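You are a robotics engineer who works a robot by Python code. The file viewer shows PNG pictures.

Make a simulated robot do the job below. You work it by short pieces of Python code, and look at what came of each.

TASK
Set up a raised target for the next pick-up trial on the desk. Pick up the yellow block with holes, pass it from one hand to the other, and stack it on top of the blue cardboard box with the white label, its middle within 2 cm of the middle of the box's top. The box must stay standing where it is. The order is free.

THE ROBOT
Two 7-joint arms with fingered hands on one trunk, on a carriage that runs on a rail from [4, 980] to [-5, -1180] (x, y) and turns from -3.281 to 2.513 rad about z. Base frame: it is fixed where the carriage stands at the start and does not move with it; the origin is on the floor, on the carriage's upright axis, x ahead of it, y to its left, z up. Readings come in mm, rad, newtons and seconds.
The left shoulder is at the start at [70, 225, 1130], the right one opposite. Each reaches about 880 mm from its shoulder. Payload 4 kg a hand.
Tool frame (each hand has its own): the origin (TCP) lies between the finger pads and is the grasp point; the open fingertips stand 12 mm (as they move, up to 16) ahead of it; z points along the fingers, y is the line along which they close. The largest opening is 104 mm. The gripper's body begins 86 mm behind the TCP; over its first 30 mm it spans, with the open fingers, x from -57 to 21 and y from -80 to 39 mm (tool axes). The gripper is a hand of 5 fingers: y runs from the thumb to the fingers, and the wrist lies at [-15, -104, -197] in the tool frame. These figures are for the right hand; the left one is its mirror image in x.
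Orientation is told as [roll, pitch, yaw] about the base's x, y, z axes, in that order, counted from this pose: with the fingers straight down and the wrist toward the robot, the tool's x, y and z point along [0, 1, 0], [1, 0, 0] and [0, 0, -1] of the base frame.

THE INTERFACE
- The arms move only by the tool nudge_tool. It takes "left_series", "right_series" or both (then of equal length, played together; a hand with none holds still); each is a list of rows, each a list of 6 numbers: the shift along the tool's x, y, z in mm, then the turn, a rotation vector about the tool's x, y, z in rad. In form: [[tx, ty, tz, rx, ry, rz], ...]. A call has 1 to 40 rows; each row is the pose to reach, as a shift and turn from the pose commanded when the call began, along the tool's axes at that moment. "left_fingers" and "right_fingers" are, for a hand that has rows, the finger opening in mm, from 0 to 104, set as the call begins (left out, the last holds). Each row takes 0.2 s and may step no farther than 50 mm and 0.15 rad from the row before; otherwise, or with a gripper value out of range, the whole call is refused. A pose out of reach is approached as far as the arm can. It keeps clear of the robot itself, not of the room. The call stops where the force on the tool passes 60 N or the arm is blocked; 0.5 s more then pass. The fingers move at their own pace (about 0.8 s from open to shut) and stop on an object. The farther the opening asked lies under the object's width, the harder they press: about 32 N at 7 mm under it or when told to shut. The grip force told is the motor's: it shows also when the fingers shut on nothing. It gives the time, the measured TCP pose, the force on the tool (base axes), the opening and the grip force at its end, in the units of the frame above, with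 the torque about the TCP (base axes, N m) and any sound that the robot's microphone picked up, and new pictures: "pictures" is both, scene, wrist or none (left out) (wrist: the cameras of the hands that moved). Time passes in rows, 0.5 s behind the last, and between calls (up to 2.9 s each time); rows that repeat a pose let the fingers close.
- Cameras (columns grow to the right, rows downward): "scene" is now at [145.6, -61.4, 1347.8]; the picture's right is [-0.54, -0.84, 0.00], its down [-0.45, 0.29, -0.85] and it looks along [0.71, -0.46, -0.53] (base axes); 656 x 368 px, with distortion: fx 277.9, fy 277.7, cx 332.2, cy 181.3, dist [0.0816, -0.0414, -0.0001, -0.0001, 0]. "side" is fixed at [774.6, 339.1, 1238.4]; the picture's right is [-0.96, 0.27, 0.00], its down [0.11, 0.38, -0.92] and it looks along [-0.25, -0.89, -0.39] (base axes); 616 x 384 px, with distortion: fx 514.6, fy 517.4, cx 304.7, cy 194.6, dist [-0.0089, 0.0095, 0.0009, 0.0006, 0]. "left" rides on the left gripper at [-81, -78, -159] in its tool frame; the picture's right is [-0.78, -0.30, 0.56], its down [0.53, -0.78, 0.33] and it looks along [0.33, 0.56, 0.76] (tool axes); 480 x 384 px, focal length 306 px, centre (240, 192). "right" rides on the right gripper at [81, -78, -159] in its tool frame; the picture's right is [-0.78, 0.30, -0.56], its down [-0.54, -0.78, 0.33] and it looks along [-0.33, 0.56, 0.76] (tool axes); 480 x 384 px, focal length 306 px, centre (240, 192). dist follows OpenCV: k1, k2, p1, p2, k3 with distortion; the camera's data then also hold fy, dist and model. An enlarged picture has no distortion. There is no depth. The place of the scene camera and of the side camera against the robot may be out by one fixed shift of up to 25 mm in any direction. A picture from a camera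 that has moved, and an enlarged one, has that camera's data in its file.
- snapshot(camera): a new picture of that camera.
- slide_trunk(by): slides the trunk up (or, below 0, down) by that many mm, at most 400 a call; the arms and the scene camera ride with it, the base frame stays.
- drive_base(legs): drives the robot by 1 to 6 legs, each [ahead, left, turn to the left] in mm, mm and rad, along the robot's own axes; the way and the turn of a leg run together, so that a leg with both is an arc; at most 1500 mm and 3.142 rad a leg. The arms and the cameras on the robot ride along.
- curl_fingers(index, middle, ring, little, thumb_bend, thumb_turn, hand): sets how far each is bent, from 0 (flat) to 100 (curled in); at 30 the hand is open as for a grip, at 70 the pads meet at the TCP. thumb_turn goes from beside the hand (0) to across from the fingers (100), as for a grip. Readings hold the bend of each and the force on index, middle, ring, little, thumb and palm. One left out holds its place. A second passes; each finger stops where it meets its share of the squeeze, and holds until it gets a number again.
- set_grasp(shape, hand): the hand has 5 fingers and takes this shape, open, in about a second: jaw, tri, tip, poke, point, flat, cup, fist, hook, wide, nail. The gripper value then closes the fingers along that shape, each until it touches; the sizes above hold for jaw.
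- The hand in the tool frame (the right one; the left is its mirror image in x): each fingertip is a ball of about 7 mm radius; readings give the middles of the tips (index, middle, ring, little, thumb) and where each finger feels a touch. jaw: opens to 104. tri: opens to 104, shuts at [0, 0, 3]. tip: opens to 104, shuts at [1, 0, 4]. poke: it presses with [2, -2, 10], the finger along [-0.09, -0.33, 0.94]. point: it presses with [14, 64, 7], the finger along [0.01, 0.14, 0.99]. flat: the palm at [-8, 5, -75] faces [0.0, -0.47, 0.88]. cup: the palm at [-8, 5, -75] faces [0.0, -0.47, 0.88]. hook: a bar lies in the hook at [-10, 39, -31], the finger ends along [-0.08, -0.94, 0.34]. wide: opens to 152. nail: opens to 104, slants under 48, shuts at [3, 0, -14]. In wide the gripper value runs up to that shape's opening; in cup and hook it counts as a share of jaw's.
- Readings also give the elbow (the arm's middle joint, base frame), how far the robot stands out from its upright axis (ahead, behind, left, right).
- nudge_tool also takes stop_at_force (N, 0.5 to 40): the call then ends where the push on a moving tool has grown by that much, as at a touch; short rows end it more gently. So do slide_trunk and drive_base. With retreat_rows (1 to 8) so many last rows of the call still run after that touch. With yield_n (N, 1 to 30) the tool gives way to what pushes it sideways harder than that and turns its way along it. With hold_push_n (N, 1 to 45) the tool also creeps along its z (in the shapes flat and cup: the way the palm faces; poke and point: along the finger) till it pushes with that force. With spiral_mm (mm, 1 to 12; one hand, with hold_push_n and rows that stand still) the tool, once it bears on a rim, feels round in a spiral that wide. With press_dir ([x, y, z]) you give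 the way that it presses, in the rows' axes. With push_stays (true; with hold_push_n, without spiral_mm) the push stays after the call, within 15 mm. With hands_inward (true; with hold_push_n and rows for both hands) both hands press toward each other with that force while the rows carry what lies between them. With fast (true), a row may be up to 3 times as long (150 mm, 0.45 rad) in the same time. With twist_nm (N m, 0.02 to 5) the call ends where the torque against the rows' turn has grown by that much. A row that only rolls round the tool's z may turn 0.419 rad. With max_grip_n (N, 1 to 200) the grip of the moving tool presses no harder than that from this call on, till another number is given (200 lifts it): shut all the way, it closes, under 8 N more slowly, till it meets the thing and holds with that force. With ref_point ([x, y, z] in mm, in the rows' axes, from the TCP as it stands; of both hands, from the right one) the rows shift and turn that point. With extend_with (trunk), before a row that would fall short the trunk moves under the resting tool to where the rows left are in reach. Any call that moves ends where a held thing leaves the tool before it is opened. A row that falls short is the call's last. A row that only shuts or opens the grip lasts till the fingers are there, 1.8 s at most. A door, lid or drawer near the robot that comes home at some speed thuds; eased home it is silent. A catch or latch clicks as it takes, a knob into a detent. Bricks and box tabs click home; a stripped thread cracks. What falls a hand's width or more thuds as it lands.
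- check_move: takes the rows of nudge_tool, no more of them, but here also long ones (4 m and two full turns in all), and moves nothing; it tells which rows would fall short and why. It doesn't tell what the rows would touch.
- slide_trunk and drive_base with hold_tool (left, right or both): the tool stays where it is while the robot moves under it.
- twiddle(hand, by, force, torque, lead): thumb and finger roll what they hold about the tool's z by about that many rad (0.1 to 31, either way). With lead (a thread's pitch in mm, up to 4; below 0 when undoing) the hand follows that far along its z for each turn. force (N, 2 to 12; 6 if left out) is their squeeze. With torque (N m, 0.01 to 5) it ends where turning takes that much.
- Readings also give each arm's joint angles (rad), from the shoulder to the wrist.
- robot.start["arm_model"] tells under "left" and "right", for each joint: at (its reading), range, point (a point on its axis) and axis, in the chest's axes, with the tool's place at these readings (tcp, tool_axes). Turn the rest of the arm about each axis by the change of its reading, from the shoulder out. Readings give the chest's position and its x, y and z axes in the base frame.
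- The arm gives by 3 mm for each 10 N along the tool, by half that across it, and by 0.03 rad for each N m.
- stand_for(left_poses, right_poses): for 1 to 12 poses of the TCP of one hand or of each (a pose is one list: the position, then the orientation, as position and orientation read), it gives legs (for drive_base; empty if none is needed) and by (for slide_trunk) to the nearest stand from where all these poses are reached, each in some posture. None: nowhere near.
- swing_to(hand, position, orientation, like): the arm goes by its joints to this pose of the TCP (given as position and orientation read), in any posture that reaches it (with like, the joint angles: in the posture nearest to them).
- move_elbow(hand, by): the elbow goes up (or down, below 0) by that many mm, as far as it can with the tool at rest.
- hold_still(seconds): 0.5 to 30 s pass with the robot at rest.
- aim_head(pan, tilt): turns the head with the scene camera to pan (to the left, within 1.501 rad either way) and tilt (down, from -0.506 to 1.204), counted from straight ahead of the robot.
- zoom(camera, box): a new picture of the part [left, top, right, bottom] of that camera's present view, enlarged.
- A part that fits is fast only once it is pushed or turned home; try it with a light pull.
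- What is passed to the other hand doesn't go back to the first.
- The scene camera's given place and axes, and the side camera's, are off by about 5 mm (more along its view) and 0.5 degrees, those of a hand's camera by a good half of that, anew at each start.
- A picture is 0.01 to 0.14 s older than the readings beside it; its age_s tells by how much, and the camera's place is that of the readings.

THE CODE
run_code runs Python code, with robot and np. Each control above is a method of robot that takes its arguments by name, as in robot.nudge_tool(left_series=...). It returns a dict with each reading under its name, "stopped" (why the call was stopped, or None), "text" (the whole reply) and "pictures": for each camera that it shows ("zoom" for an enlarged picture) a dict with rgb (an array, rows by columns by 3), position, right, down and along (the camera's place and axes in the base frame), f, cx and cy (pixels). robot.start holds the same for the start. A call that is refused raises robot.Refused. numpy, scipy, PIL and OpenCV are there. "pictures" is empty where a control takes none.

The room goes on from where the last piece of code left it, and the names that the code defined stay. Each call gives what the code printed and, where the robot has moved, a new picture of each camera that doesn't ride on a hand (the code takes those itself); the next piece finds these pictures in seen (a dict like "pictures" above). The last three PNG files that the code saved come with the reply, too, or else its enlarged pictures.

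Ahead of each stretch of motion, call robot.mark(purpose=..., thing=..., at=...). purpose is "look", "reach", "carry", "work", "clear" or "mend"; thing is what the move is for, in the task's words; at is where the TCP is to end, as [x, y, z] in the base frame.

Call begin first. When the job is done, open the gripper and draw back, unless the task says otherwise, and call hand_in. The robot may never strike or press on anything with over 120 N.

Request:
begin()

```text
The code runs in /workdir/runs/start0.
t: 0.0
left_position: [618.5, -84.5, 1156.1]
left_orientation: [0.0, 0.0, 0.0]
left_force: [0.3, -0.5, -1.0]
left_ft_torque: [-0.01, -0.04, 0.01]
left_width: 103.5
left_grasp_force: 0.0
left_shape: jaw
left_bend: [30.0, 30.0, 30.0, 30.0, 30.0, 97.0]
left_finger forces: [0.0, 0.0, 0.1, 0.0, 0.0, 0.0]
left_fingertips: [[-6.0, 58.5, 2.5], [11.4, 59.1, 3.6], [27.8, 60.9, -0.6], [43.1, 56.1, -18.9], [-0.3, -59.3, 1.8]]
left_joint angles: [1.534, -0.239, -0.651, 1.133, 0.389, -1.962, 0.756]
left_elbow: [397.8, 130.8, 1133.2]
right_position: [364.0, -466.4, 1011.2]
right_orientation: [0.002, 0.0, -0.001]
right_force: [0.2, 0.5, 0.4]
right_ft_torque: [0.02, -0.03, 0.0]
right_width: 103.6
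right_grasp_force: 0.0
right_shape: jaw
right_bend: [30.0, 30.0, 30.0, 30.0, 30.0, 97.0]
right_finger forces: [0.0, 0.1, 0.0, 0.1, 0.0, 0.0]
right_fingertips: [[5.5, 58.1, 3.0], [-10.5, 59.2, 3.1], [-27.9, 59.4, -0.3], [-43.0, 56.8, -19.4], [-0.5, -58.9, 3.1]]
right_joint angles: [-0.253, 1.047, 0.965, 2.227, 1.316, -1.759, 0.208]
right_elbow: [41.8, -529.5, 976.8]
trunk travel left (down, up): [-625.0, 315.0]
robot x, y, heading: [-0.3, -0.4, -0.003]
stands out: [695.0, 228.0, 1201.0, 1400.0]
chest position: [1.0, -0.4, 1128.8]
chest axes: [[1.0, 0.0, 0.0], [0.0, 1.0, 0.0], [0.0, 0.0, 1.0]]
head pan, tilt: [-0.571, 0.564]
at 0 s; pictures: scene, side
```

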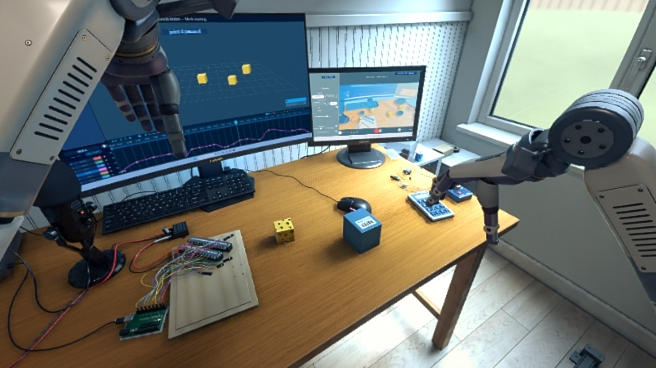

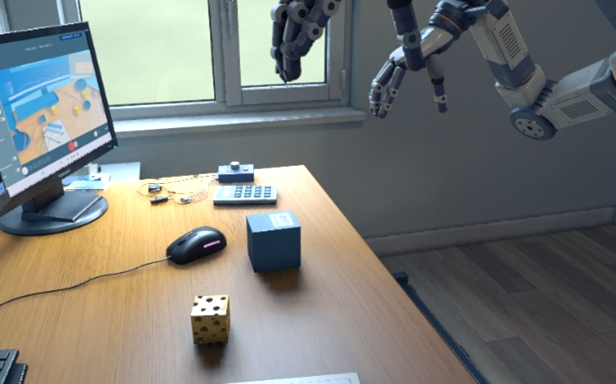

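```python
import numpy as np, cv2
from PIL import Image
print(robot.start.keys())
for k,v in robot.start['pictures'].items():
    print(k,{a:(b if a!='rgb' else b.shape) for a,b in v.items()})
print(robot.start['arm_model'])
Z={}
def zm(cam,box,name):
    r=robot.zoom(camera=cam,box=box)
    p=r['pictures']['zoom']
    Z[name]=p
    Image.fromarray(p['rgb']).save(name+'.png')
    print(name,{a:(b if a!='rgb' else b.shape) for a,b in p.items()})
    return p
zm('scene',[255,190,395,270],'z1')
zm('side',[160,195,330,360],'z2')
```

```text
dict_keys(['stopped', 'text', 't', 'left_position', 'left_orientation', 'left_force', 'left_ft_torque', 'left_width', 'left_grasp_force', 'left_shape', 'left_bend', 'left_finger forces', 'left_fingertips', 'left_joint angles', 'left_elbow', 'right_position', 'right_orientation', 'right_force', 'right_ft_torque', 'right_width', 'right_grasp_force', 'right_shape', 'right_bend', 'right_finger forces', 'right_fingertips', 'right_joint angles', 'right_elbow', 'trunk travel left (down, up)', 'robot x, y, heading', 'stands out', 'chest position', 'chest axes', 'head pan, tilt', 'pictures', 'arm_model'])
scene {'position': array([ 145.6,  -61.4, 1347.8]), 'right': array([-0.5409, -0.8411,  0.    ]), 'down': array([-0.4493,  0.2889, -0.8454]), 'along': array([ 0.711 , -0.4573, -0.5342]), 'f': 277.9, 'cx': 332.2, 'cy': 181.3, 'fy': 277.7, 'dist': array([ 0.0816, -0.0414, -0.0001, -0.0001,  0.    ]), 'model': 'radial', 'age_s': 0.109, 'rgb': (368, 656, 3)}
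right {'position': array([ 284.7, -384.7, 1170.5]), 'right': array([ 0.2967, -0.7759,  0.5568]), 'down': array([-0.7773, -0.5349, -0.3312]), 'along': array([ 0.5548, -0.3345, -0.7618]), 'f': 306.1, 'cx': 240.0, 'cy': 192.0, 'age_s': 0.114, 'rgb': (384, 480, 3)}
left {'position': array([ 540., -167., 1315.]), 'right': array([-0.2961, -0.7768, -0.5559]), 'down': array([-0.777 ,  0.5343, -0.3327]), 'along': array([ 0.5554,  0.3335, -0.7618]), 'f': 306.1, 'cx': 240.0, 'cy': 192.0, 'age_s': 0.128, 'rgb': (384, 480, 3)}
side {'position': array([ 774.6,  339.1, 1238.4]), 'right': array([-0.9633,  0.2684,  0.    ]), 'down': array([ 0.1051,  0.3771, -0.9202]), 'along': array([-0.247 , -0.8864, -0.3915]), 'f': 514.6, 'cx': 304.7, 'cy': 194.6, 'fy': 517.4, 'dist': array([-0.0089,  0.0095,  0.0009,  0.0006,  0.    ]), 'model': 'radial', 'age_s': 0.132, 'rgb': (384, 616, 3)}
{'left': {'at': [1.53362, -0.23981, -0.65031, 1.13359, 0.38886, -1.96262, 0.75503], 'range': [[-1.15192, 2.96706], [-0.40143, 2.56563], [-2.56563, 2.56563], [0.03491, 2.51327], [-2.86234, 2.86234], [-2.00713, 2.00713], [-3.00197, 3.00197]], 'point': [[70.0, 155.0, 0.0], [70.0, 225.0, 0.0], [169.0, 200.8, -3.7], [397.7, 132.5, 3.7], [447.8, 68.3, 69.0], [514.8, -69.5, 223.5], [547.9, -69.5, 179.6]], 'axis': [[0.0, -1.0, 0.0], [0.0372, 0.0, 0.9993], [-0.9707, 0.2375, 0.0361], [-0.2114, -0.7731, -0.598], [-0.3077, 0.6334, -0.71], [-0.5473, -0.7282, -0.4125], [-0.6018, 0.0, 0.7986]], 'slides': [False, False, False, False, False, False, False], 'tcp': [619.2, -84.5, 26.3], 'tool_axes': [[0.0, 1.0, 0.0], [1.0, 0.0, 0.0], [0.0, 0.0, -1.0]]}, 'right': {'at': [-0.25307, 1.04702, 0.96499, 2.22652, 1.31633, -1.75999, 0.20769], 'range': [[-1.15192, 2.96706], [-0.40143, 2.56563], [-2.56563, 2.56563], [0.03491, 2.51327], [-2.86234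, 2.86234], [-2.00713, 2.00713], [-3.00197, 3.00197]], 'point': [[70.0, -155.0, 0.0], [70.0, -225.0, 0.0], [57.2, -313.3, -49.4], [42.0, -527.6, -153.7], [115.9, -525.7, -80.1], [258.4, -481.7, 78.4], [291.5, -481.7, 34.5]], 'axis': [[0.0, -1.0, 0.0], [-0.9682, 0.0, 0.2503], [-0.1252, -0.8659, -0.4843], [-0.6724, -0.2848, 0.6832], [0.6545, 0.2021, 0.7285], [0.1652, -0.9786, 0.123], [0.6015, 0.0011, -0.7989]], 'slides': [False, False, False, False, False, False, False], 'tcp': [362.7, -466.5, -118.9], 'tool_axes': [[-0.0005, 1.0, 0.001], [1.0, 0.0005, -0.0004], [-0.0004, 0.001, -1.0]]}}
z1 {'position': array([ 145.6,  -61.4, 1347.8]), 'right': array([-0.5409, -0.8411,  0.    ]), 'down': array([-0.4493,  0.2889, -0.8454]), 'along': array([ 0.711 , -0.4573, -0.5342]), 'f': 1304.5, 'cx': 361.1, 'cy': -40.5, 'age_s': 0.109, 'rgb': (373, 656, 3)}
z2 {'position': array([ 774.6,  339.1, 1238.4]), 'right': array([-0.9633,  0.2684,  0.    ]), 'down': array([ 0.1051,  0.3771, -0.9202]), 'along': array([-0.247 , -0.8864, -0.3915]), 'f': 1205.9, 'cx': 447.9, 'cy': -0.9, 'age_s': 0.132, 'rgb': (385, 616, 3)}
at 0 s; pictures: z1.png, z2.png
```

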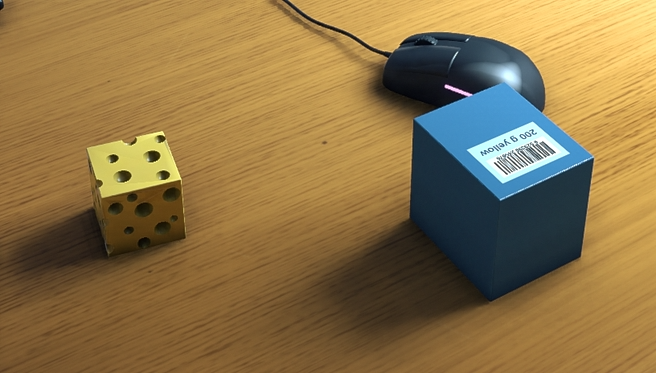

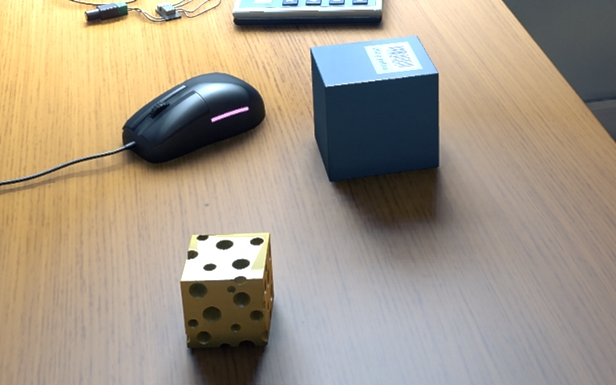

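```python
zm('scene',[262,208,310,252],'a1')
zm('scene',[330,200,395,260],'a2')
zm('side',[180,285,245,352],'a3')
```

```text
a1 {'position': array([ 145.6,  -61.4, 1347.8]), 'right': array([-0.5409, -0.8411,  0.    ]), 'down': array([-0.4493,  0.2889, -0.8454]), 'along': array([ 0.711 , -0.4573, -0.5342]), 'f': 2369.0, 'cx': 719.3, 'cy': -226.8, 'age_s': 0.109, 'rgb': (373, 656, 3)}
a2 {'position': array([ 145.6,  -61.4, 1347.8]), 'right': array([-0.5409, -0.8411,  0.    ]), 'down': array([-0.4493,  0.2889, -0.8454]), 'along': array([ 0.711 , -0.4573, -0.5342]), 'f': 1738.8, 'cx': 139.1, 'cy': -116.7, 'age_s': 0.109, 'rgb': (373, 656, 3)}
a3 {'position': array([ 774.6,  339.1, 1238.4]), 'right': array([-0.9633,  0.2684,  0.    ]), 'down': array([ 0.1051,  0.3771, -0.9202]), 'along': array([-0.247 , -0.8864, -0.3915]), 'f': 2970.3, 'cx': 840.7, 'cy': -519.0, 'age_s': 0.132, 'rgb': (385, 616, 3)}
at 0 s; pictures: a1.png, a2.png, a3.png
```

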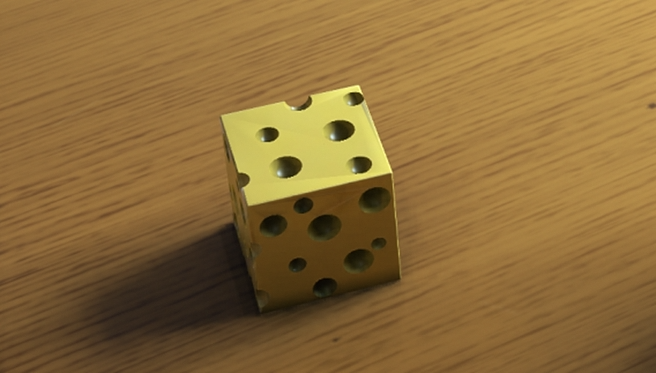

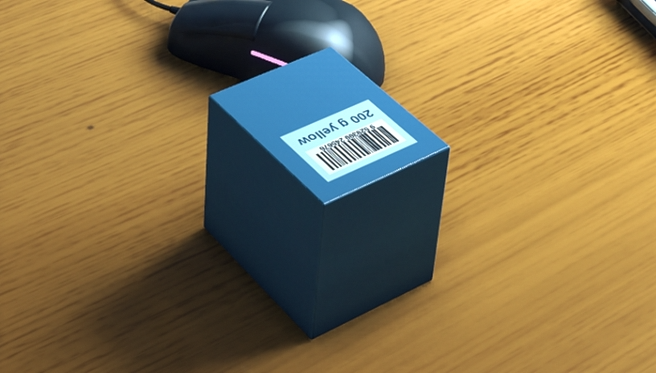

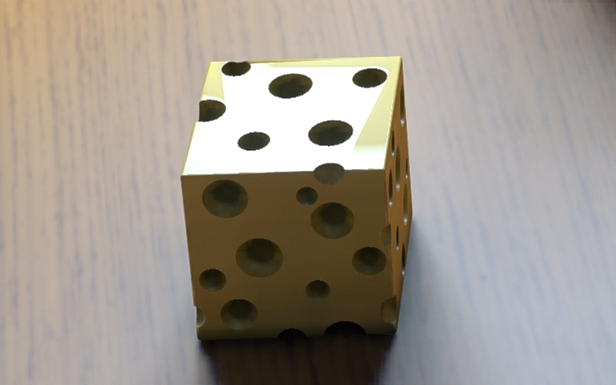

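```python
zm('side',[230,200,320,280],'a4')
for c in ['left','right']:
    p=robot.snapshot(camera=c)['pictures'][c]; Z[c+'0']=p
    Image.fromarray(p['rgb']).resize((960,768),Image.BICUBIC).save(c+'0.png')
```

```text
a4 {'position': array([ 774.6,  339.1, 1238.4]), 'right': array([-0.9633,  0.2684,  0.    ]), 'down': array([ 0.1051,  0.3771, -0.9202]), 'along': array([-0.247 , -0.8864, -0.3915]), 'f': 2487.4, 'cx': 451.5, 'cy': -25.8, 'age_s': 0.132, 'rgb': (385, 616, 3)}
at 0 s; pictures: a4.png, left0.png, right0.png
```

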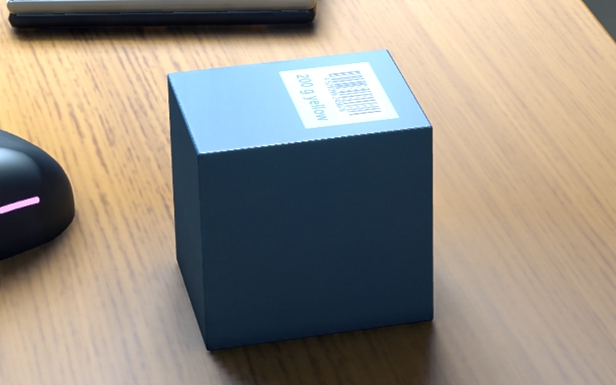

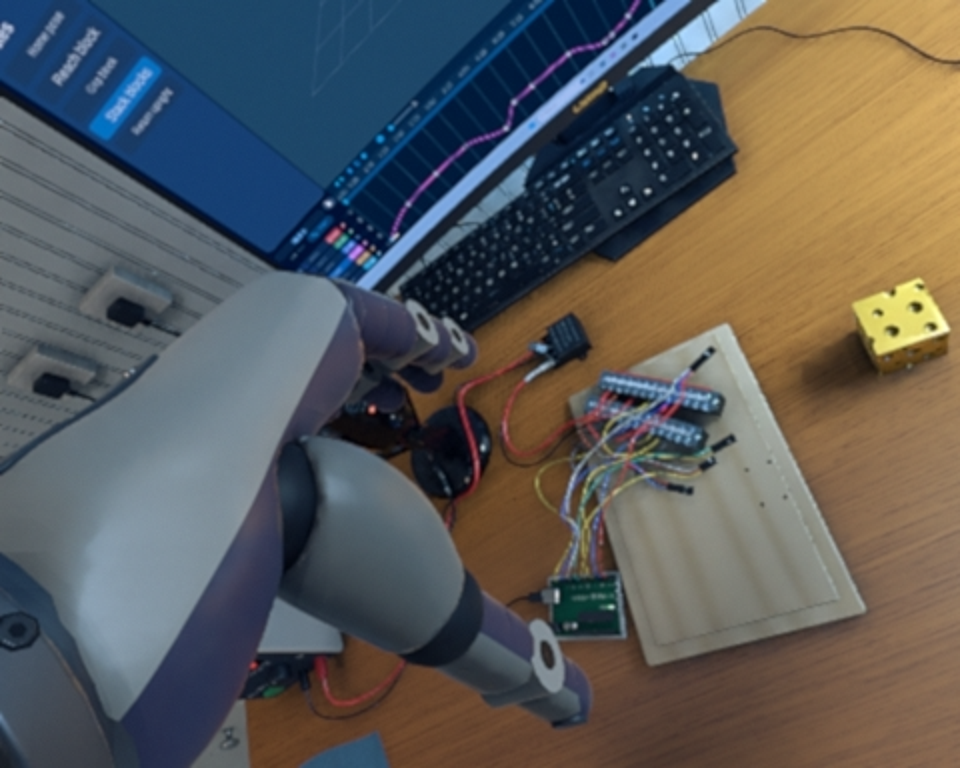

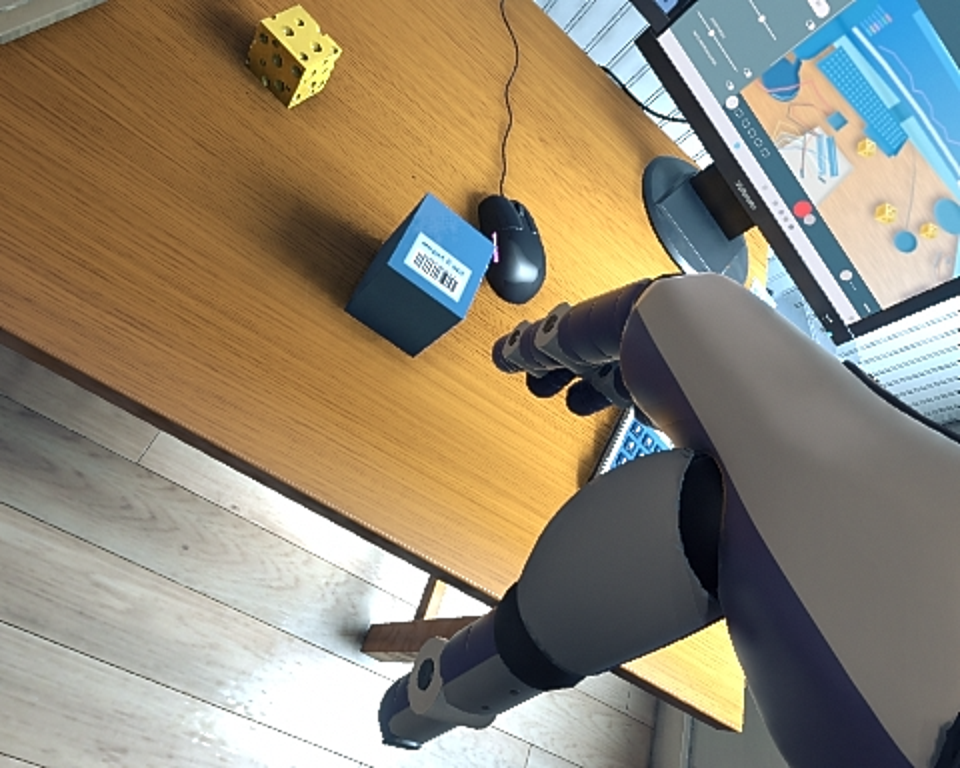

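```python
zm('left',[415,130,480,195],'a5')
zm('right',[115,0,180,62],'a6')
zm('right',[160,88,260,185],'a7')
```

```text
a5 {'position': array([ 540., -167., 1315.]), 'right': array([-0.2961, -0.7768, -0.5559]), 'down': array([-0.777 ,  0.5343, -0.3327]), 'along': array([ 0.5554,  0.3335, -0.7618]), 'f': 1808.2, 'cx': -937.8, 'cy': 366.3, 'age_s': 0.128, 'rgb': (384, 480, 3)}
a6 {'position': array([ 284.7, -384.7, 1170.5]), 'right': array([ 0.2967, -0.7759,  0.5568]), 'down': array([-0.7773, -0.5349, -0.3312]), 'along': array([ 0.5548, -0.3345, -0.7618]), 'f': 1895.7, 'cx': 812.9, 'cy': 1189.2, 'age_s': 0.114, 'rgb': (384, 480, 3)}
a7 {'position': array([ 284.7, -384.7, 1170.5]), 'right': array([ 0.2967, -0.7759,  0.5568]), 'down': array([-0.7773, -0.5349, -0.3312]), 'along': array([ 0.5548, -0.3345, -0.7618]), 'f': 1211.7, 'cx': 358.8, 'cy': 411.7, 'age_s': 0.114, 'rgb': (384, 480, 3)}
at 0 s; pictures: a5.png, a6.png, a7.png
```

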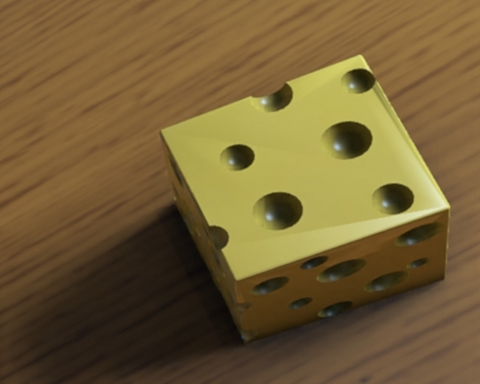

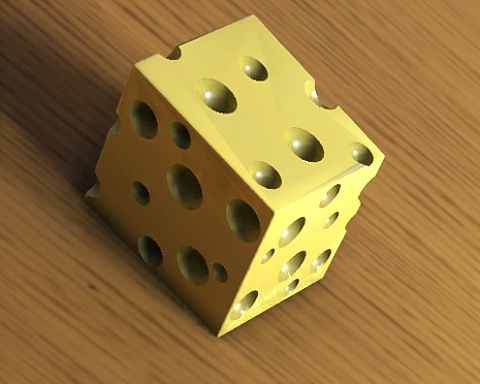

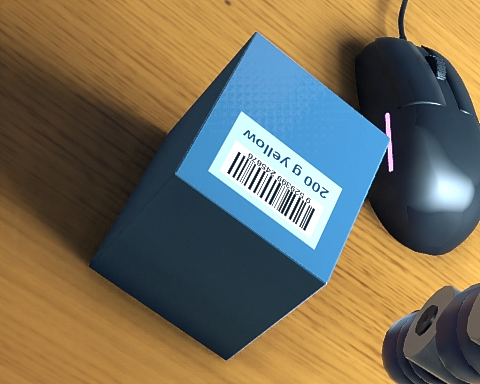

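```python
from scipy.optimize import least_squares
from scipy.spatial.transform import Rotation as Rot
def proj(p,X,shift=np.zeros(3),rv=np.zeros(3)):
    d=Rot.from_rotvec(rv).apply(np.asarray(X,float)-p['position']-shift)
    z=d@p['along']
    return np.array([p['cx']+p['f']*(d@p['right'])/z, p['cy']+p['f']*(d@p['down'])/z])
sg={'A':(1,1),'B':(1,-1),'C':(-1,-1),'D':(-1,1),'E':(1,1),'F':(1,-1),'G':(-1,-1),'H':(-1,1)}
obs=[('a1','scene',dict(A=(221,116),B=(360,85),C=(392,172),D=(248,206),c=(400,279),d=(260,311))),
('a5','left',dict(A=(161,131),B=(361,55),C=(449,207),D=(237,281),c=(444,278),d=(245,342))),
('a6','right',dict(D=(135,64),A=(252,15),B=(384,157),C=(274,211),c=(219,337),d=(85,200))),
('a3','side',dict(A=(181,176),D=(385,169),C=(401,56),B=(211,62),a=(198,340),d=(395,333))),
('a2','scene',dict(E=(209,96),F=(329,47),G=(449,148),H=(324,205),e=(204,229),h=(311,338),g=(432,279))),
('a7','right',dict(E=(257,31),F=(390,141),G=(325,284),H=(176,174),h=(89,265),g=(227,360))),
('a4','side',dict(E=(198,154),F=(168,74),G=(386,49),H=(432,125),e=(208,350),h=(433,319),f=(177,260)))]
cams=['scene','side','left','right']
def corner(x,k):
    o=x[1:7] if k.upper() in 'ABCD' else x[7:13]
    s=sg[k.upper()]; c,sn=np.cos(o[2]),np.sin(o[2])
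    u,v=s[0]*o[3]/2,s[1]*o[4]/2
    return np.array([o[0]+c*u-sn*v,o[1]+sn*u+c*v,x[0]+(o[5] if k.isupper() else 0)])
def res(x):
    r=[]
    for n,c,d in obs:
        i=cams.index(c); e=x[13+6*i:19+6*i]
        for k,uv in d.items():
            r+=list((proj(Z[n],corner(x,k),e[:3],e[3:])-uv)/1.5)
    for i in range(4):
        e=x[13+6*i:19+6*i]
        r+=list(e[:3]/(14 if i<2 else 2.5))+list(e[3:]/(0.007 if i<2 else 0.004))
    return np.array(r)
x0=np.r_[750,650,-250,-0.3,50,50,50,550,-430,0,80,70,80,np.zeros(24)]
s=least_squares(res,x0,x_scale='jac'); X=s.x
np.set_printoptions(precision=3,suppress=True,linewidth=160)
print(s.cost,X[0],X[1:7],X[7:13]); print(X[13:].reshape(4,6))
print(np.sqrt(np.diag(np.linalg.inv(s.jac.T@s.jac)))[:13])
print(s.fun)
```

```text
17.184806771362897 751.1759576965729 [ 744.016 -287.067   -0.217   47.514   47.753   47.722] [ 614.32  -468.041   -0.005   83.941   69.008   79.043]
[[ 13.244  -9.579 -19.261   0.01   -0.001  -0.   ]
 [  2.171  -1.754 -17.771   0.008  -0.001  -0.003]
 [ -0.645   0.503   2.277   0.     -0.002   0.001]
 [  0.154  -0.141  -1.096  -0.     -0.      0.   ]]
[5.439 4.041 2.238 0.004 0.519 0.501 0.546 3.071 2.941 0.004 0.893 0.793 0.887]
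[ 0.209 -0.118 -0.729  0.359 -0.426  0.192 -0.24  -0.227  0.245 -0.628  0.92   0.841 -0.483 -0.122  0.151 -0.121  0.591  0.145 -1.109 -0.709  0.324  0.262
  0.426  0.583 -0.228 -0.006  0.761 -0.09  -0.185 -0.541  0.872  1.106 -1.131 -0.682  0.244  0.018  0.456 -0.064 -0.887  0.324 -0.155  0.239 -0.173  0.04
  0.468 -0.213  0.342 -0.055  0.179  0.334  0.963  0.257 -0.056 -0.376 -0.721 -0.026  0.153 -1.709  0.185  0.73  -0.584  0.185 -0.439  1.053 -0.276 -1.231
  0.611 -0.166 -0.675 -0.44   0.381  1.032 -0.194 -0.014  0.546 -0.144 -0.406 -0.499  0.116 -0.111  0.052  0.56  -0.219  0.139  0.001 -0.083 -0.219 -0.257
  0.946 -0.684 -1.376  1.384 -0.203 -0.047  0.155 -0.125 -1.269  1.114 -0.115 -0.477 -0.258  0.201  0.911  0.088 -0.402  0.242  0.061 -0.057 -0.438 -0.076
 -0.029  0.119]
at 0 s; pictures: none, as the robot has not moved
```

```python
# refit with one shift shared by the two fixed cameras
def res2(x):
    r=[]
    for n,c,d in obs:
        i=cams.index(c); e=x[13+6*i:19+6*i]
        sh=e[:3]+(x[37:40] if i<2 else 0)
        for k,uv in d.items():
            r+=list((proj(Z[n],corner(x,k),sh,e[3:])-uv)/1.2)
    for i in range(4):
        e=x[13+6*i:19+6*i]
        r+=list(e[:3]/(4 if i<2 else 2.2))+list(e[3:]/(0.007 if i<2 else 0.004))
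    r+=list(x[37:40]/13)
    return np.array(r)
s2=least_squares(res2,np.r_[X,0,0,0],x_scale='jac'); X2=s2.x
print(s2.cost,X2[0],X2[1:7],X2[7:13]); print(X2[13:37].reshape(4,6),X2[37:])
R0=np.array([[0,1,0],[1,0,0],[0,0,-1.]]).T
def o2R(o): return Rot.from_euler('xyz',o).as_matrix()@R0
def R2o(R): return Rot.from_matrix(R@R0.T).as_euler('xyz')
def Ryz(y,z):
    y=np.array(y,float);z=np.array(z,float);z/=np.linalg.norm(z);y-=z*(y@z);y/=np.linalg.norm(y)
    return np.c_[np.cross(y,z),y,z]
def pose(r,h): return np.array(r[h+'_position'],float),o2R(r[h+'_orientation'])
def rel(p0,Ra,p,R): return [float(v) for v in np.r_[Ra.T@(np.asarray(p)-p0),Rot.from_matrix(Ra.T@R).as_rotvec()]]
last=robot.start
Rg=o2R([0,0,-0.217]); pg=np.array([744,-287,780.])
def hand_poses(H,al):
    RL=Ryz([np.cos(al),0,np.sin(al)],[0,-1,0]); be=al-np.sign(al)*np.pi/2
    RR=Ryz([np.cos(be),0,np.sin(be)],[0,1,0])
    return RL,RR
H=np.array([520,-340,1020.])
RL,RR=hand_poses(H,np.radians(45))
print(robot.stand_for(left_poses=[list(pg)+list(R2o(Rg)),list(H)+list(R2o(RL))],right_poses=[list(H)+list(R2o(RR)),[614,-468,860,0,0,0]])['text'])
off=np.array([0,320,0])
pl,Rl=pose(last,'left'); pr,Rr=pose(last,'right')
for al in (45,-45):
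    RL,RR=hand_poses(H,np.radians(al))
    print(al,robot.check_move(left_series=[rel(pl,Rl,pg+off+[0,0,100],Rg),rel(pl,Rl,pg+off,Rg),rel(pl,Rl,pg+off+[0,0,100],Rg),rel(pl,Rl,H+off,RL),rel(pl,Rl,H+off,RL)],
       right_series=[[0]*6,[0]*6,[0]*6,rel(pr,Rr,H+off+[0,-110,0],RR),rel(pr,Rr,H+off+[0,-12,0],RR)])['text'])
# desk edge, monitor foot, wall
def ray(p,uv):
    if 'dist' in p:
        K=np.array([[p['f'],0,p['cx']],[0,p['fy'],p['cy']],[0,0,1]]); a,b=cv2.undistortPoints(np.array([[uv]],float),K,p['dist'])[0,0]
    else: a,b=(uv[0]-p['cx'])/p['f'],(uv[1]-p['cy'])/p['f']
    return p['along']+a*p['right']+b*p['down']
sp=robot.start['pictures']['scene']
for n,uv,z in [('edge',(300,362),751),('corner',(519,221),751),('monfoot',(228,207),751),('mouse',(352,207),760),('smallmon',(360,168),751),('wallfloor',(560,300),0),('board',(240,231),755)]:
    d=ray(sp,uv);o=sp['position']+X2[37:];print(n,o+d*(z-o[2])/d[2])
```

```text
24.725958628265513 749.4090781641858 [ 745.12  -287.548   -0.218   47.63    47.894   47.765] [ 614.86  -468.887   -0.007   84.134   69.218   79.16 ]
[[ 3.9   -2.938 -1.6    0.012  0.001  0.002]
 [-3.133  2.568 -0.27   0.009 -0.002 -0.001]
 [-0.212  0.592  2.315  0.    -0.001  0.002]
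 [-0.02  -0.48  -1.75  -0.001 -0.     0.002]] [  8.11   -3.904 -19.75 ]
legs: [[-1.7, -369.9, 0.0], [0.0, 0.0, -0.262]]
by: 0.0
45 every row is in reach
left fingertips at the last pose, as now bent (base frame): [[557.0, -23.0, 1065.0], [570.0, -24.0, 1054.0], [583.0, -20.0, 1043.0], [591.0, -1.0, 1030.0], [479.0, -22.0, 978.0]]
right fingertips at the last pose, as now bent (base frame): [[563.0, -29.0, 983.0], [552.0, -28.0, 970.0], [540.0, -32.0, 958.0], [528.0, -51.0, 949.0], [476.0, -30.0, 1061.0]]
-45 every row is in reach
left fingertips at the last pose, as now bent (base frame): [[566.0, -23.0, 983.0], [555.0, -24.0, 971.0], [543.0, -20.0, 958.0], [531.0, -1.0, 949.0], [479.0, -22.0, 1062.0]]
right fingertips at the last pose, as now bent (base frame): [[555.0, -29.0, 1065.0], [568.0, -28.0, 1053.0], [580.0, -32.0, 1041.0], [589.0, -51.0, 1029.0], [476.0, -30.0, 978.0]]
edge [ 416.451 -161.979  751.   ]
corner [ 414.711 -921.498  751.   ]
monfoot [ 974.998 -177.531  751.   ]
mouse [ 739.023 -520.274  760.   ]
smallmon [ 946.606 -714.146  751.   ]
wallfloor [  302.744 -1574.179     0.   ]
board [ 831.55  -174.238  755.   ]
at 0 s; pictures: scene, side
```

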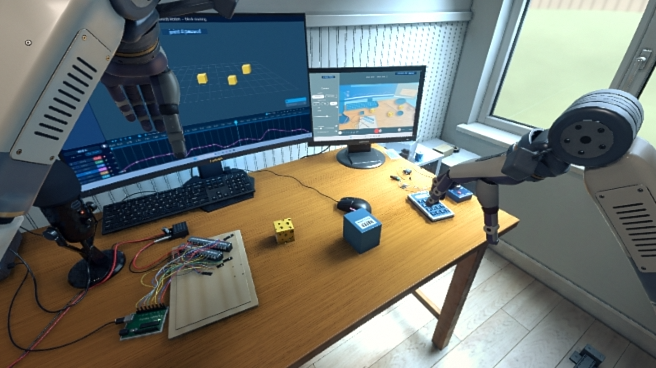

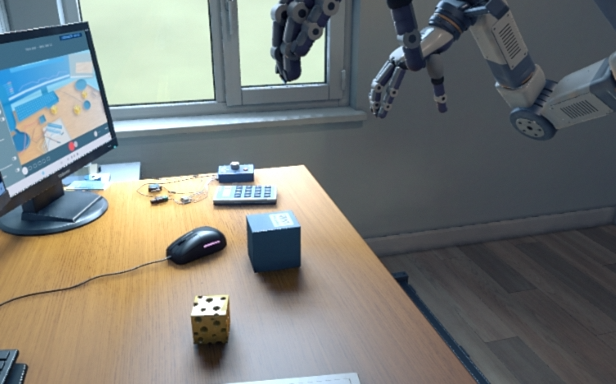

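```python
robot.mark(purpose="reach",thing="yellow block with holes",at=[745,-287,778])
last=robot.drive_base(legs=[[-1,-370,0]])
print(last['text'])
```

```text
t: 2.8
left_position: [617.9, -453.2, 1156.7]
left_orientation: [0.0, 0.0, 0.004]
left_force: [0.1, -0.4, 0.7]
left_ft_torque: [0.03, -0.04, -0.04]
left_width: 103.5
left_grasp_force: 0.1
left_shape: jaw
left_bend: [30.0, 30.0, 30.0, 30.0, 30.0, 97.0]
left_finger forces: [0.0, 0.0, 0.0, 0.0, 0.1, 0.1]
left_fingertips: [[-6.0, 58.5, 2.5], [11.4, 59.1, 3.6], [27.8, 60.9, -0.6], [43.1, 56.1, -18.9], [-0.3, -59.3, 1.8]]
left_joint angles: [1.534, -0.239, -0.651, 1.134, 0.389, -1.962, 0.756]
left_elbow: [396.2, -238.3, 1132.6]
right_position: [362.8, -837.3, 1011.2]
right_orientation: [0.002, 0.0, 0.003]
right_force: [0.3, -0.8, -0.6]
right_ft_torque: [0.0, 0.01, 0.0]
right_width: 103.6
right_grasp_force: 0.0
right_shape: jaw
right_bend: [30.0, 30.0, 30.0, 30.0, 30.0, 97.0]
right_finger forces: [0.1, 0.1, 0.0, 0.1, 0.0, 0.0]
right_fingertips: [[5.5, 58.1, 3.0], [-10.5, 59.2, 3.1], [-27.9, 59.4, -0.3], [-43.0, 56.8, -19.4], [-0.5, -58.9, 3.1]]
right_joint angles: [-0.253, 1.047, 0.965, 2.227, 1.316, -1.759, 0.208]
right_elbow: [45.3, -897.3, 976.6]
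trunk travel left (down, up): [-625.0, 315.0]
robot x, y, heading: [-2.5, -370.7, 0.004]
stands out: [695.0, 228.0, 1572.0, 1030.0]
chest position: [-1.1, -371.7, 1130.5]
chest axes: [[1.0, 0.0033, 0.0], [-0.0033, 1.0, 0.0007], [0.0, -0.0007, 1.0]]
head pan, tilt: [-0.571, 0.564]
at 3 s; pictures: scene, side
```

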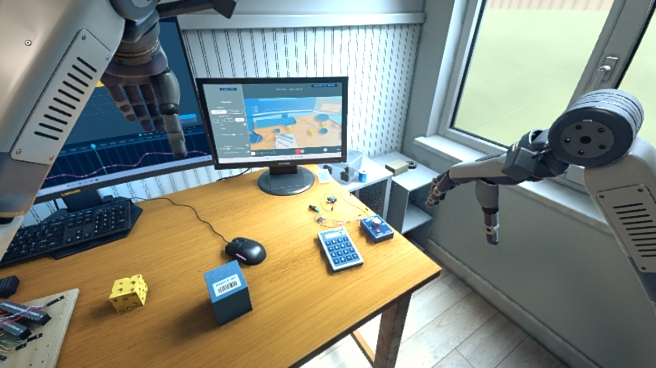

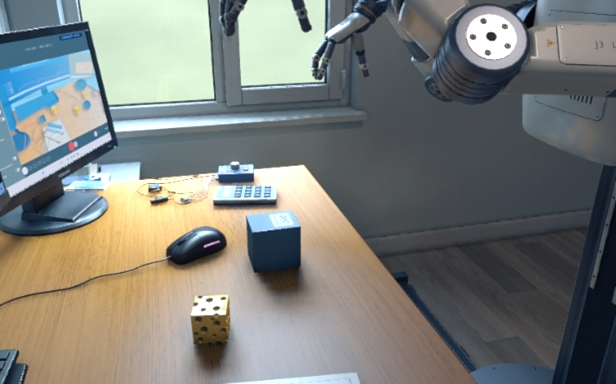

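```python
from scipy.interpolate import BPoly
def bez(pts,u):
    pts=[np.array(p,float) for p in pts]
    while len(pts)>1: pts=[a*(1-u)+b*u for a,b in zip(pts[:-1],pts[1:])]
    return pts[0]
def ease(t): return 0.5*t+0.5*(3*t*t-2*t**3)
def path(r,h,ctrl,Rend,n,rot=(0,1)):
    p0,Ra=pose(r,h)
    us=np.linspace(0,1,400); P=np.array([bez([p0]+list(ctrl),u) for u in us])
    L=np.r_[0,np.cumsum(np.linalg.norm(np.diff(P,axis=0),axis=1))]; L=L/max(L[-1],1e-9)
    rv=Rot.from_matrix(Ra.T@Rend).as_rotvec(); rows=[]
    for i in range(1,n+1):
        t=i/n; s=ease(t); p=np.array([np.interp(s,L,P[:,k]) for k in range(3)])
        q=ease(np.clip((t-rot[0])/(rot[1]-rot[0]),0,1))
        rows.append([float(v) for v in np.r_[Ra.T@(p-p0),rv*q]])
    a=np.diff(np.vstack([np.zeros(6),rows]),axis=0)
    print(h,'max step',np.linalg.norm(a[:,:3],axis=1).max().round(1),np.linalg.norm(a[:,3:],axis=1).max().round(3))
    return rows
def show(r,hs=('left','right')):
    print('t',r['t'],'stopped',r['stopped'])
    for h in hs:
        for k in ['position','orientation','force','ft_torque','width','grasp_force','bend','finger forces','fingertips','joint angles','elbow']: print(' ',h,k,r[h+'_'+k])
    for l in r['text'].split('\n'):
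        if any(w in l for w in ['sound','touch','short','chest pos']): print(l)
Rg=o2R([0,0,-0.218]); cb=np.array([745.0,-287.4,773.7])
pre=cb-Rg[:,0]*2.0+[0,0,70]
rows=path(last,'left',[[735,-300,1020],pre],Rg,12,(0,0.85))
print(robot.check_move(left_series=rows+[rel(*pose(last,'left'),pre-[0,0,68],Rg)])['text'])
last=robot.set_grasp(shape='tri',hand='left'); show(last,['left'])
rows=path(last,'left',[[735,-300,1020],pre],Rg,12,(0,0.85))
last=robot.nudge_tool(left_series=rows,left_fingers=90,pictures='wrist'); show(last,['left'])
Z['l1']=last['pictures']['left']
Image.fromarray(Z['l1']['rgb']).resize((960,768),Image.BICUBIC).save('l1.png')
```

```text
left max step 40.2 0.027
every row is in reach
left fingertips at the last pose, as now bent (base frame): [[800.0, -308.0, 772.0], [805.0, -292.0, 771.0], [810.0, -275.0, 775.0], [810.0, -260.0, 794.0], [687.0, -277.0, 773.0]]
t 3.7 stopped None
  left position [617.9, -452.7, 1156.7]
  left orientation [0.0, 0.0, 0.004]
  left force [0.4, 0.5, 0.1]
  left ft_torque [0.04, 0.01, 0.0]
  left width 102.1
  left grasp_force 0.0
  left bend [31.0, 30.0, 93.0, 93.0, 30.0, 97.0]
  left finger forces [0.1, 0.1, 0.0, 0.0, 0.0, 0.1]
  left fingertips [[-8.2, 57.8, 3.9], [8.4, 58.7, 4.0], [25.7, -7.6, -51.8], [37.1, -7.3, -56.1], [-0.3, -59.3, 1.8]]
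  left joint angles [1.534, -0.239, -0.651, 1.134, 0.389, -1.963, 0.756]
  left elbow [396.2, -238.3, 1132.6]
chest position: [-1.1, -371.3, 1130.5]
left max step 40.2 0.027
t 6.6 stopped None
  left position [743.2, -290.4, 843.0]
  left orientation [-0.001, -0.002, -0.212]
  left force [1.2, 0.3, -0.5]
  left ft_torque [-0.01, 0.0, -0.03]
  left width 90.0
  left grasp_force 0.1
  left bend [35.0, 35.0, 95.0, 96.0, 36.0, 98.0]
  left finger forces [0.0, 0.1, 0.0, 0.1, 0.1, 0.0]
  left fingertips [[-8.8, 51.8, 4.4], [9.1, 52.4, 3.7], [25.7, -6.6, -55.1], [35.8, -8.2, -61.8], [-0.2, -51.9, 3.2]]
  left joint angles [1.119, 0.222, -0.935, 1.03, 0.663, -1.143, 0.422]
  left elbow [374.3, -88.8, 996.8]
chest position: [-1.3, -370.8, 1133.7]
at 7 s; pictures: scene, side, l1.png
```

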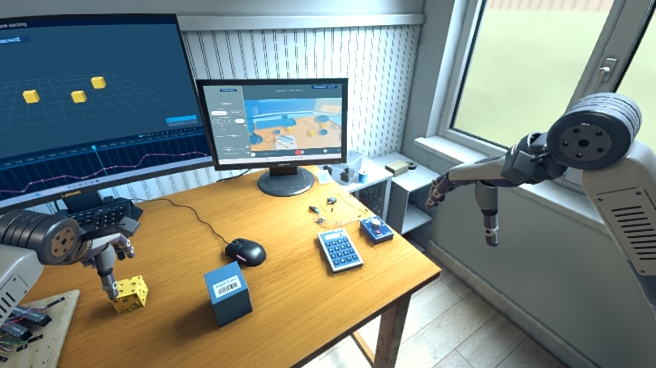

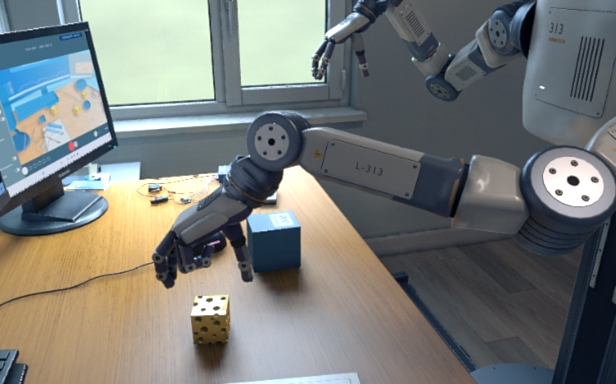

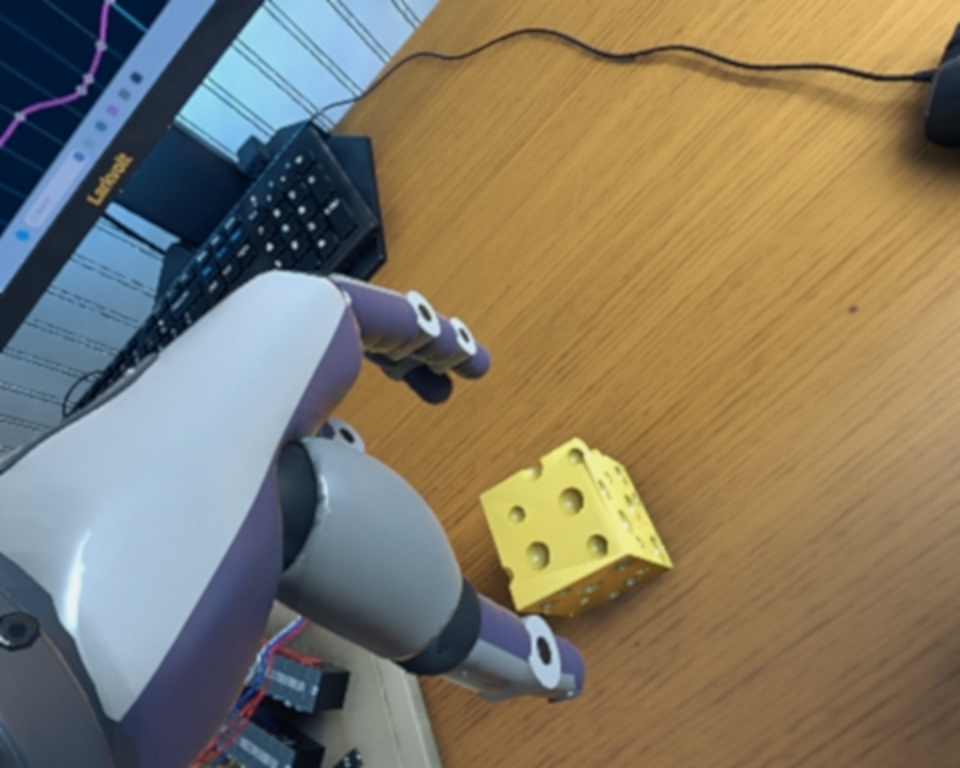

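```python
zm('left',[228,208,348,318],'b1')
zm('side',[135,200,275,352],'b2')
for k in 'ABCDbcd': print(k,proj(Z['b1'],corner(X2,k)))
```

```text
b1 {'position': array([ 651.1, -351.3, 1002.6]), 'right': array([-0.452, -0.696, -0.558]), 'down': array([-0.644,  0.687, -0.335]), 'along': array([ 0.617,  0.208, -0.759]), 'f': 1068.5, 'cx': 72.4, 'cy': -55.9, 'age_s': 0.125, 'rgb': (384, 480, 3)}
b2 {'position': array([ 774.6,  339.1, 1238.4]), 'right': array([-0.963,  0.268,  0.   ]), 'down': array([ 0.105,  0.377, -0.92 ]), 'along': array([-0.247, -0.886, -0.392]), 'f': 1309.0, 'cx': 561.8, 'cy': -13.7, 'age_s': 0.129, 'rgb': (385, 616, 3)}
A [ 81.623 143.185]
B [253.448  39.963]
C [348.648 244.568]
D [149.376 345.291]
b [334.941  90.73 ]
c [424.815 270.255]
d [248.778 355.232]
at 7 s; pictures: b1.png, b2.png
```

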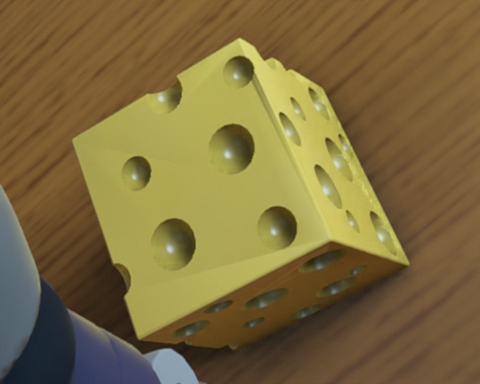

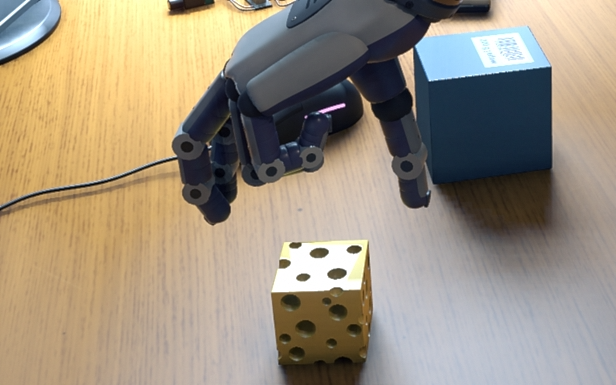

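```python
def CM(p): return np.c_[p['right'],p['down'],p['along']]
def projc(p,Xw,e,sh=np.zeros(3)):
    d=CM(p).T@(np.asarray(Xw,float)-p['position']-sh)-e[:3]
    d=Rot.from_rotvec(e[3:]).apply(d)
    return np.array([p['cx']+p['f']*d[0]/d[2],p['cy']+p['f']*d[1]/d[2]])
obs.append(('b1','left',dict(A=(73,140),B=(242,38),C=(331,240),D=(137,340),b=(323,88),c=(409,264))))
def res3(x):
    r=[]
    for n,c,d in obs:
        i=cams.index(c); e=x[13+6*i:19+6*i]
        for k,uv in d.items():
            r+=list((projc(Z[n],corner(x,k),e,x[37:40] if i<2 else np.zeros(3))-uv)/1.5)
    for i in range(4):
        e=x[13+6*i:19+6*i]
        r+=list(e[:3]/(np.array([4,4,7]) if i<2 else 2.2))+list(e[3:]/(0.007 if i<2 else 0.004))
    r+=list(x[37:40]/13)
    return np.array(r)
s3=least_squares(res3,np.r_[X2[:13],np.zeros(24),X2[37:]],x_scale='jac'); X3=s3.x
print(s3.cost,X3[0],X3[1:7],X3[7:13]); print(X3[13:37].reshape(4,6),X3[37:])
print(np.sqrt(np.diag(np.linalg.inv(s3.jac.T@s3.jac)))[:13])
# check against the fingertips
p,R=pose(last,'left')
for t in last['left_fingertips']:
    w=p+R@np.array(t); print(w,projc(Z['b2'],w,X3[19:25],X3[37:]),2*projc(Z['l1'],w,X3[25:31]))
```

```text
24.340743923271162 751.6847725077605 [ 746.978 -286.62    -0.215   47.463   47.7     47.548] [ 617.179 -467.67    -0.005   83.958   69.022   78.89 ]
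[[ 0.139 -1.484  8.345 -0.007 -0.004  0.008]
 [ 2.086  1.674 -0.78  -0.009  0.002  0.001]
 [ 0.963 -1.057 -2.527  0.001  0.006  0.003]
 [-0.145 -1.586  2.162 -0.001 -0.001 -0.001]] [  8.015  -3.961 -17.345]
[2.334 2.178 1.798 0.003 0.266 0.243 0.331 1.902 1.714 0.004 0.504 0.49  0.509]
[ 791.996 -309.909  838.712] [229.103 193.891] [477.917 365.812]
[ 796.348 -292.535  839.396] [221.951 210.469] [439.254 390.007]
[ 742.059 -263.81   898.061] [321.833 125.846] [308.216 529.855]
[ 742.609 -253.59   904.748] [321.889 123.679] [261.14  549.734]
[ 692.426 -279.679  839.696] [417.84  194.859] [561.054 671.219]
at 7 s; pictures: none, as the robot has not moved
```

```python
Rg=o2R([0,0,-0.215]); cb=np.array([747.0,-286.6,775.5])
pg=cb+[0,0,5.5]
last=robot.nudge_tool(left_series=path(last,'left',[pg+[0,0,35],pg],Rg,5,(0,0.6)),left_fingers=80); show(last,['left'])
if last['stopped'] is None and np.linalg.norm(last['left_force'])<5:
    last=robot.nudge_tool(left_series=[[0]*6],left_fingers=0,max_grip_n=16,pictures='wrist'); show(last,['left'])
    zm('left',[170,160,350,340],'c1')
    zm('side',[135,230,275,360],'c2')
```

```text
left max step 15.5 0.002
t 8.0 stopped None
  left position [749.4, -285.7, 780.5]
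  left orientation [-0.001, -0.002, -0.222]
  left force [-0.3, -0.3, -0.1]
  left ft_torque [0.02, 0.01, -0.01]
  left width 78.9
  left grasp_force 0.1
  left bend [39.0, 40.0, 95.0, 96.0, 40.0, 99.0]
  left finger forces [0.1, 0.1, 0.1, 0.0, 0.0, 0.0]
  left fingertips [[-9.9, 47.3, 4.2], [8.6, 47.1, 4.1], [25.7, -6.6, -55.1], [37.1, -8.2, -61.8], [0.1, -48.6, 2.8]]
  left joint angles [1.054, 0.183, -0.944, 0.901, 0.641, -0.998, 0.372]
  left elbow [367.3, -96.6, 975.0]
chest position: [-1.2, -370.9, 1133.7]
t 10.2 stopped None
  left position [749.4, -285.5, 780.5]
  left orientation [-0.001, -0.001, -0.221]
  left force [-1.2, -0.3, 1.1]
  left ft_torque [0.02, 0.02, 0.0]
  left width 42.6
  left grasp_force 16.1
  left bend [54.0, 54.0, 99.0, 100.0, 55.0, 100.0]
  left finger forces [8.6, 7.6, 0.1, 0.0, 16.1, 0.1]
  left fingertips [[-9.0, 28.2, 3.5], [9.1, 28.4, 4.2], [25.0, -6.9, -60.5], [36.2, -8.6, -66.3], [-0.3, -29.9, 3.1]]
  left joint angles [1.054, 0.183, -0.944, 0.901, 0.639, -0.998, 0.372]
  left elbow [367.3, -96.6, 975.0]
left_touch: [[-8.5, 22.9, 3.9], [9.3, 22.7, 3.7], -, -, [-0.2, -24.2, 3.8]]
chest position: [-1.2, -370.8, 1133.7]
c1 {'position': array([ 655.3, -348.1,  939. ]), 'right': array([-0.459, -0.693, -0.556]), 'down': array([-0.639,  0.692, -0.336]), 'along': array([ 0.617,  0.201, -0.761]), 'f': 653.0, 'cx': 197.3, 'cy': 68.3, 'age_s': 0.119, 'rgb': (384, 480, 3)}
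c2 {'position': array([ 774.6,  339.1, 1238.4]), 'right': array([-0.963,  0.268,  0.   ]), 'down': array([ 0.105,  0.377, -0.92 ]), 'along': array([-0.247, -0.886, -0.392]), 'f': 1531.2, 'cx': 604.9, 'cy': -104.9, 'age_s': 0.123, 'rgb': (385, 616, 3)}
at 10 s; pictures: scene, side, c1.png, c2.png
```

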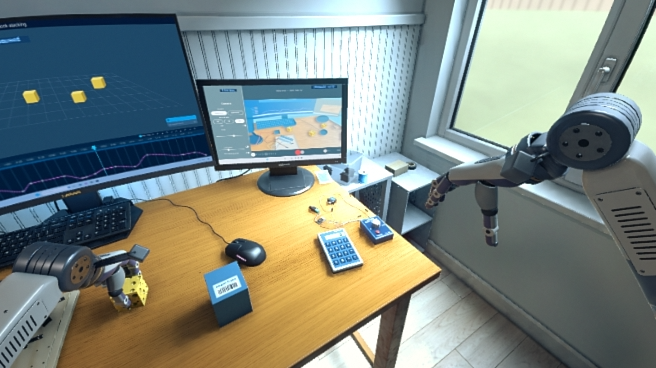

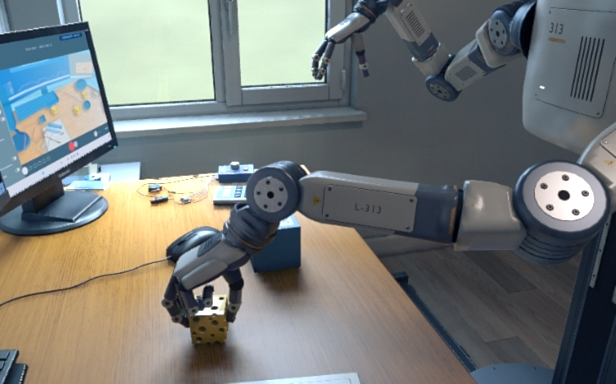

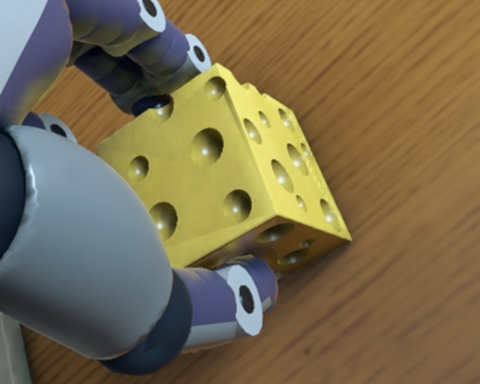

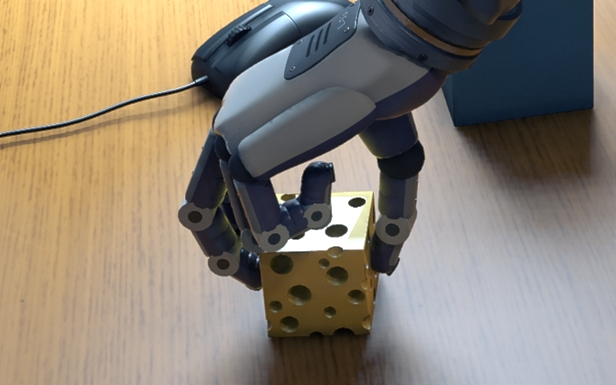

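```python
H=np.array([520,-375,1020.]); RL,RR=hand_poses(H,np.radians(47))
def plan(r):
    pl,_=pose(r,'left')
    a=path(r,'left',[pl+[0,0,190],[600,-340,1020],H],RL,19,(0.12,1))
    b=path(r,'right',[[470,-700,1020],[520,-600,1020],H+[0,-85,0]],RR,19,(0,0.92))
    return a,b
a,b=plan(last)
ck=robot.check_move(left_series=a+[a[-1]],right_series=b+[rel(*pose(last,'right'),H+[0,-10,0],RR)]); print(ck['text'])
if 'every row is in reach' in ck['text']:
    robot.mark(purpose="reach",thing="yellow block with holes",at=[520,-385,1020])
    last=robot.set_grasp(shape='tri',hand='right')
    a,b=plan(last)
    robot.mark(purpose="carry",thing="yellow block with holes",at=[520,-375,1020])
    last=robot.nudge_tool(left_series=a,right_series=b,right_fingers=84,pictures='wrist'); show(last)
    for c in ['left','right']:
        Z[c+'2']=last['pictures'][c]
        Image.fromarray(Z[c+'2']['rgb']).resize((960,768),Image.BICUBIC).save(c+'2.png')
```

```text
left max step 25.4 0.124
right max step 27.4 0.122
every row is in reach
left fingertips at the last pose, as now bent (base frame): [[532.0, -380.0, 1048.0], [545.0, -380.0, 1035.0], [533.0, -315.0, 999.0], [541.0, -309.0, 991.0], [499.0, -379.0, 999.0]]
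right fingertips at the last pose, as now bent (base frame): [[566.0, -381.0, 984.0], [555.0, -380.0, 971.0], [544.0, -384.0, 958.0], [532.0, -403.0, 949.0], [477.0, -382.0, 1059.0]]
left max step 25.3 0.124
right max step 27.4 0.122
t 13.5 stopped stopped in row 10 (left hand): the held thing left the tool; the commanded pose is now the measured one
  left position [705.8, -305.3, 930.4]
  left orientation [-0.43, -0.277, -0.318]
  left force [-0.5, -0.2, 0.9]
  left ft_torque [0.0, -0.05, 0.03]
  left width 13.4
  left grasp_force 0.1
  left bend [64.0, 65.0, 95.0, 96.0, 65.0, 100.0]
  left finger forces [0.0, 0.1, 0.0, 0.0, 0.0, 0.0]
  left fingertips [[-8.6, 14.5, 4.5], [8.9, 13.8, 4.5], [25.0, -7.0, -55.9], [36.5, -8.1, -62.4], [-0.4, -14.7, 2.9]]
  left joint angles [0.953, 0.421, -0.688, 1.396, 1.019, -0.965, 0.319]
  left elbow [335.7, -18.1, 959.4]
  right position [460.1, -694.9, 1019.1]
  right orientation [0.669, 0.344, -0.164]
  right force [-0.4, 0.1, -0.7]
  right ft_torque [-0.01, -0.01, -0.02]
  right width 83.1
  right grasp_force 0.1
  right bend [38.0, 38.0, 95.0, 96.0, 38.0, 98.0]
  right finger forces [0.1, 0.0, 0.0, 0.0, 0.1, 0.0]
  right fingertips [[9.0, 49.2, 4.7], [-8.1, 48.8, 3.7], [-24.5, -7.6, -54.6], [-35.7, -7.3, -62.9], [0.4, -49.8, 2.6]]
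  right joint angles [-0.086, 1.66, 0.215, 1.986, 1.944, -1.038, 0.873]
  right elbow [92.7, -932.7, 1161.9]
chest position: [-2.2, -372.6, 1129.6]
at 14 s; pictures: scene, side, left2.png, right2.png
```

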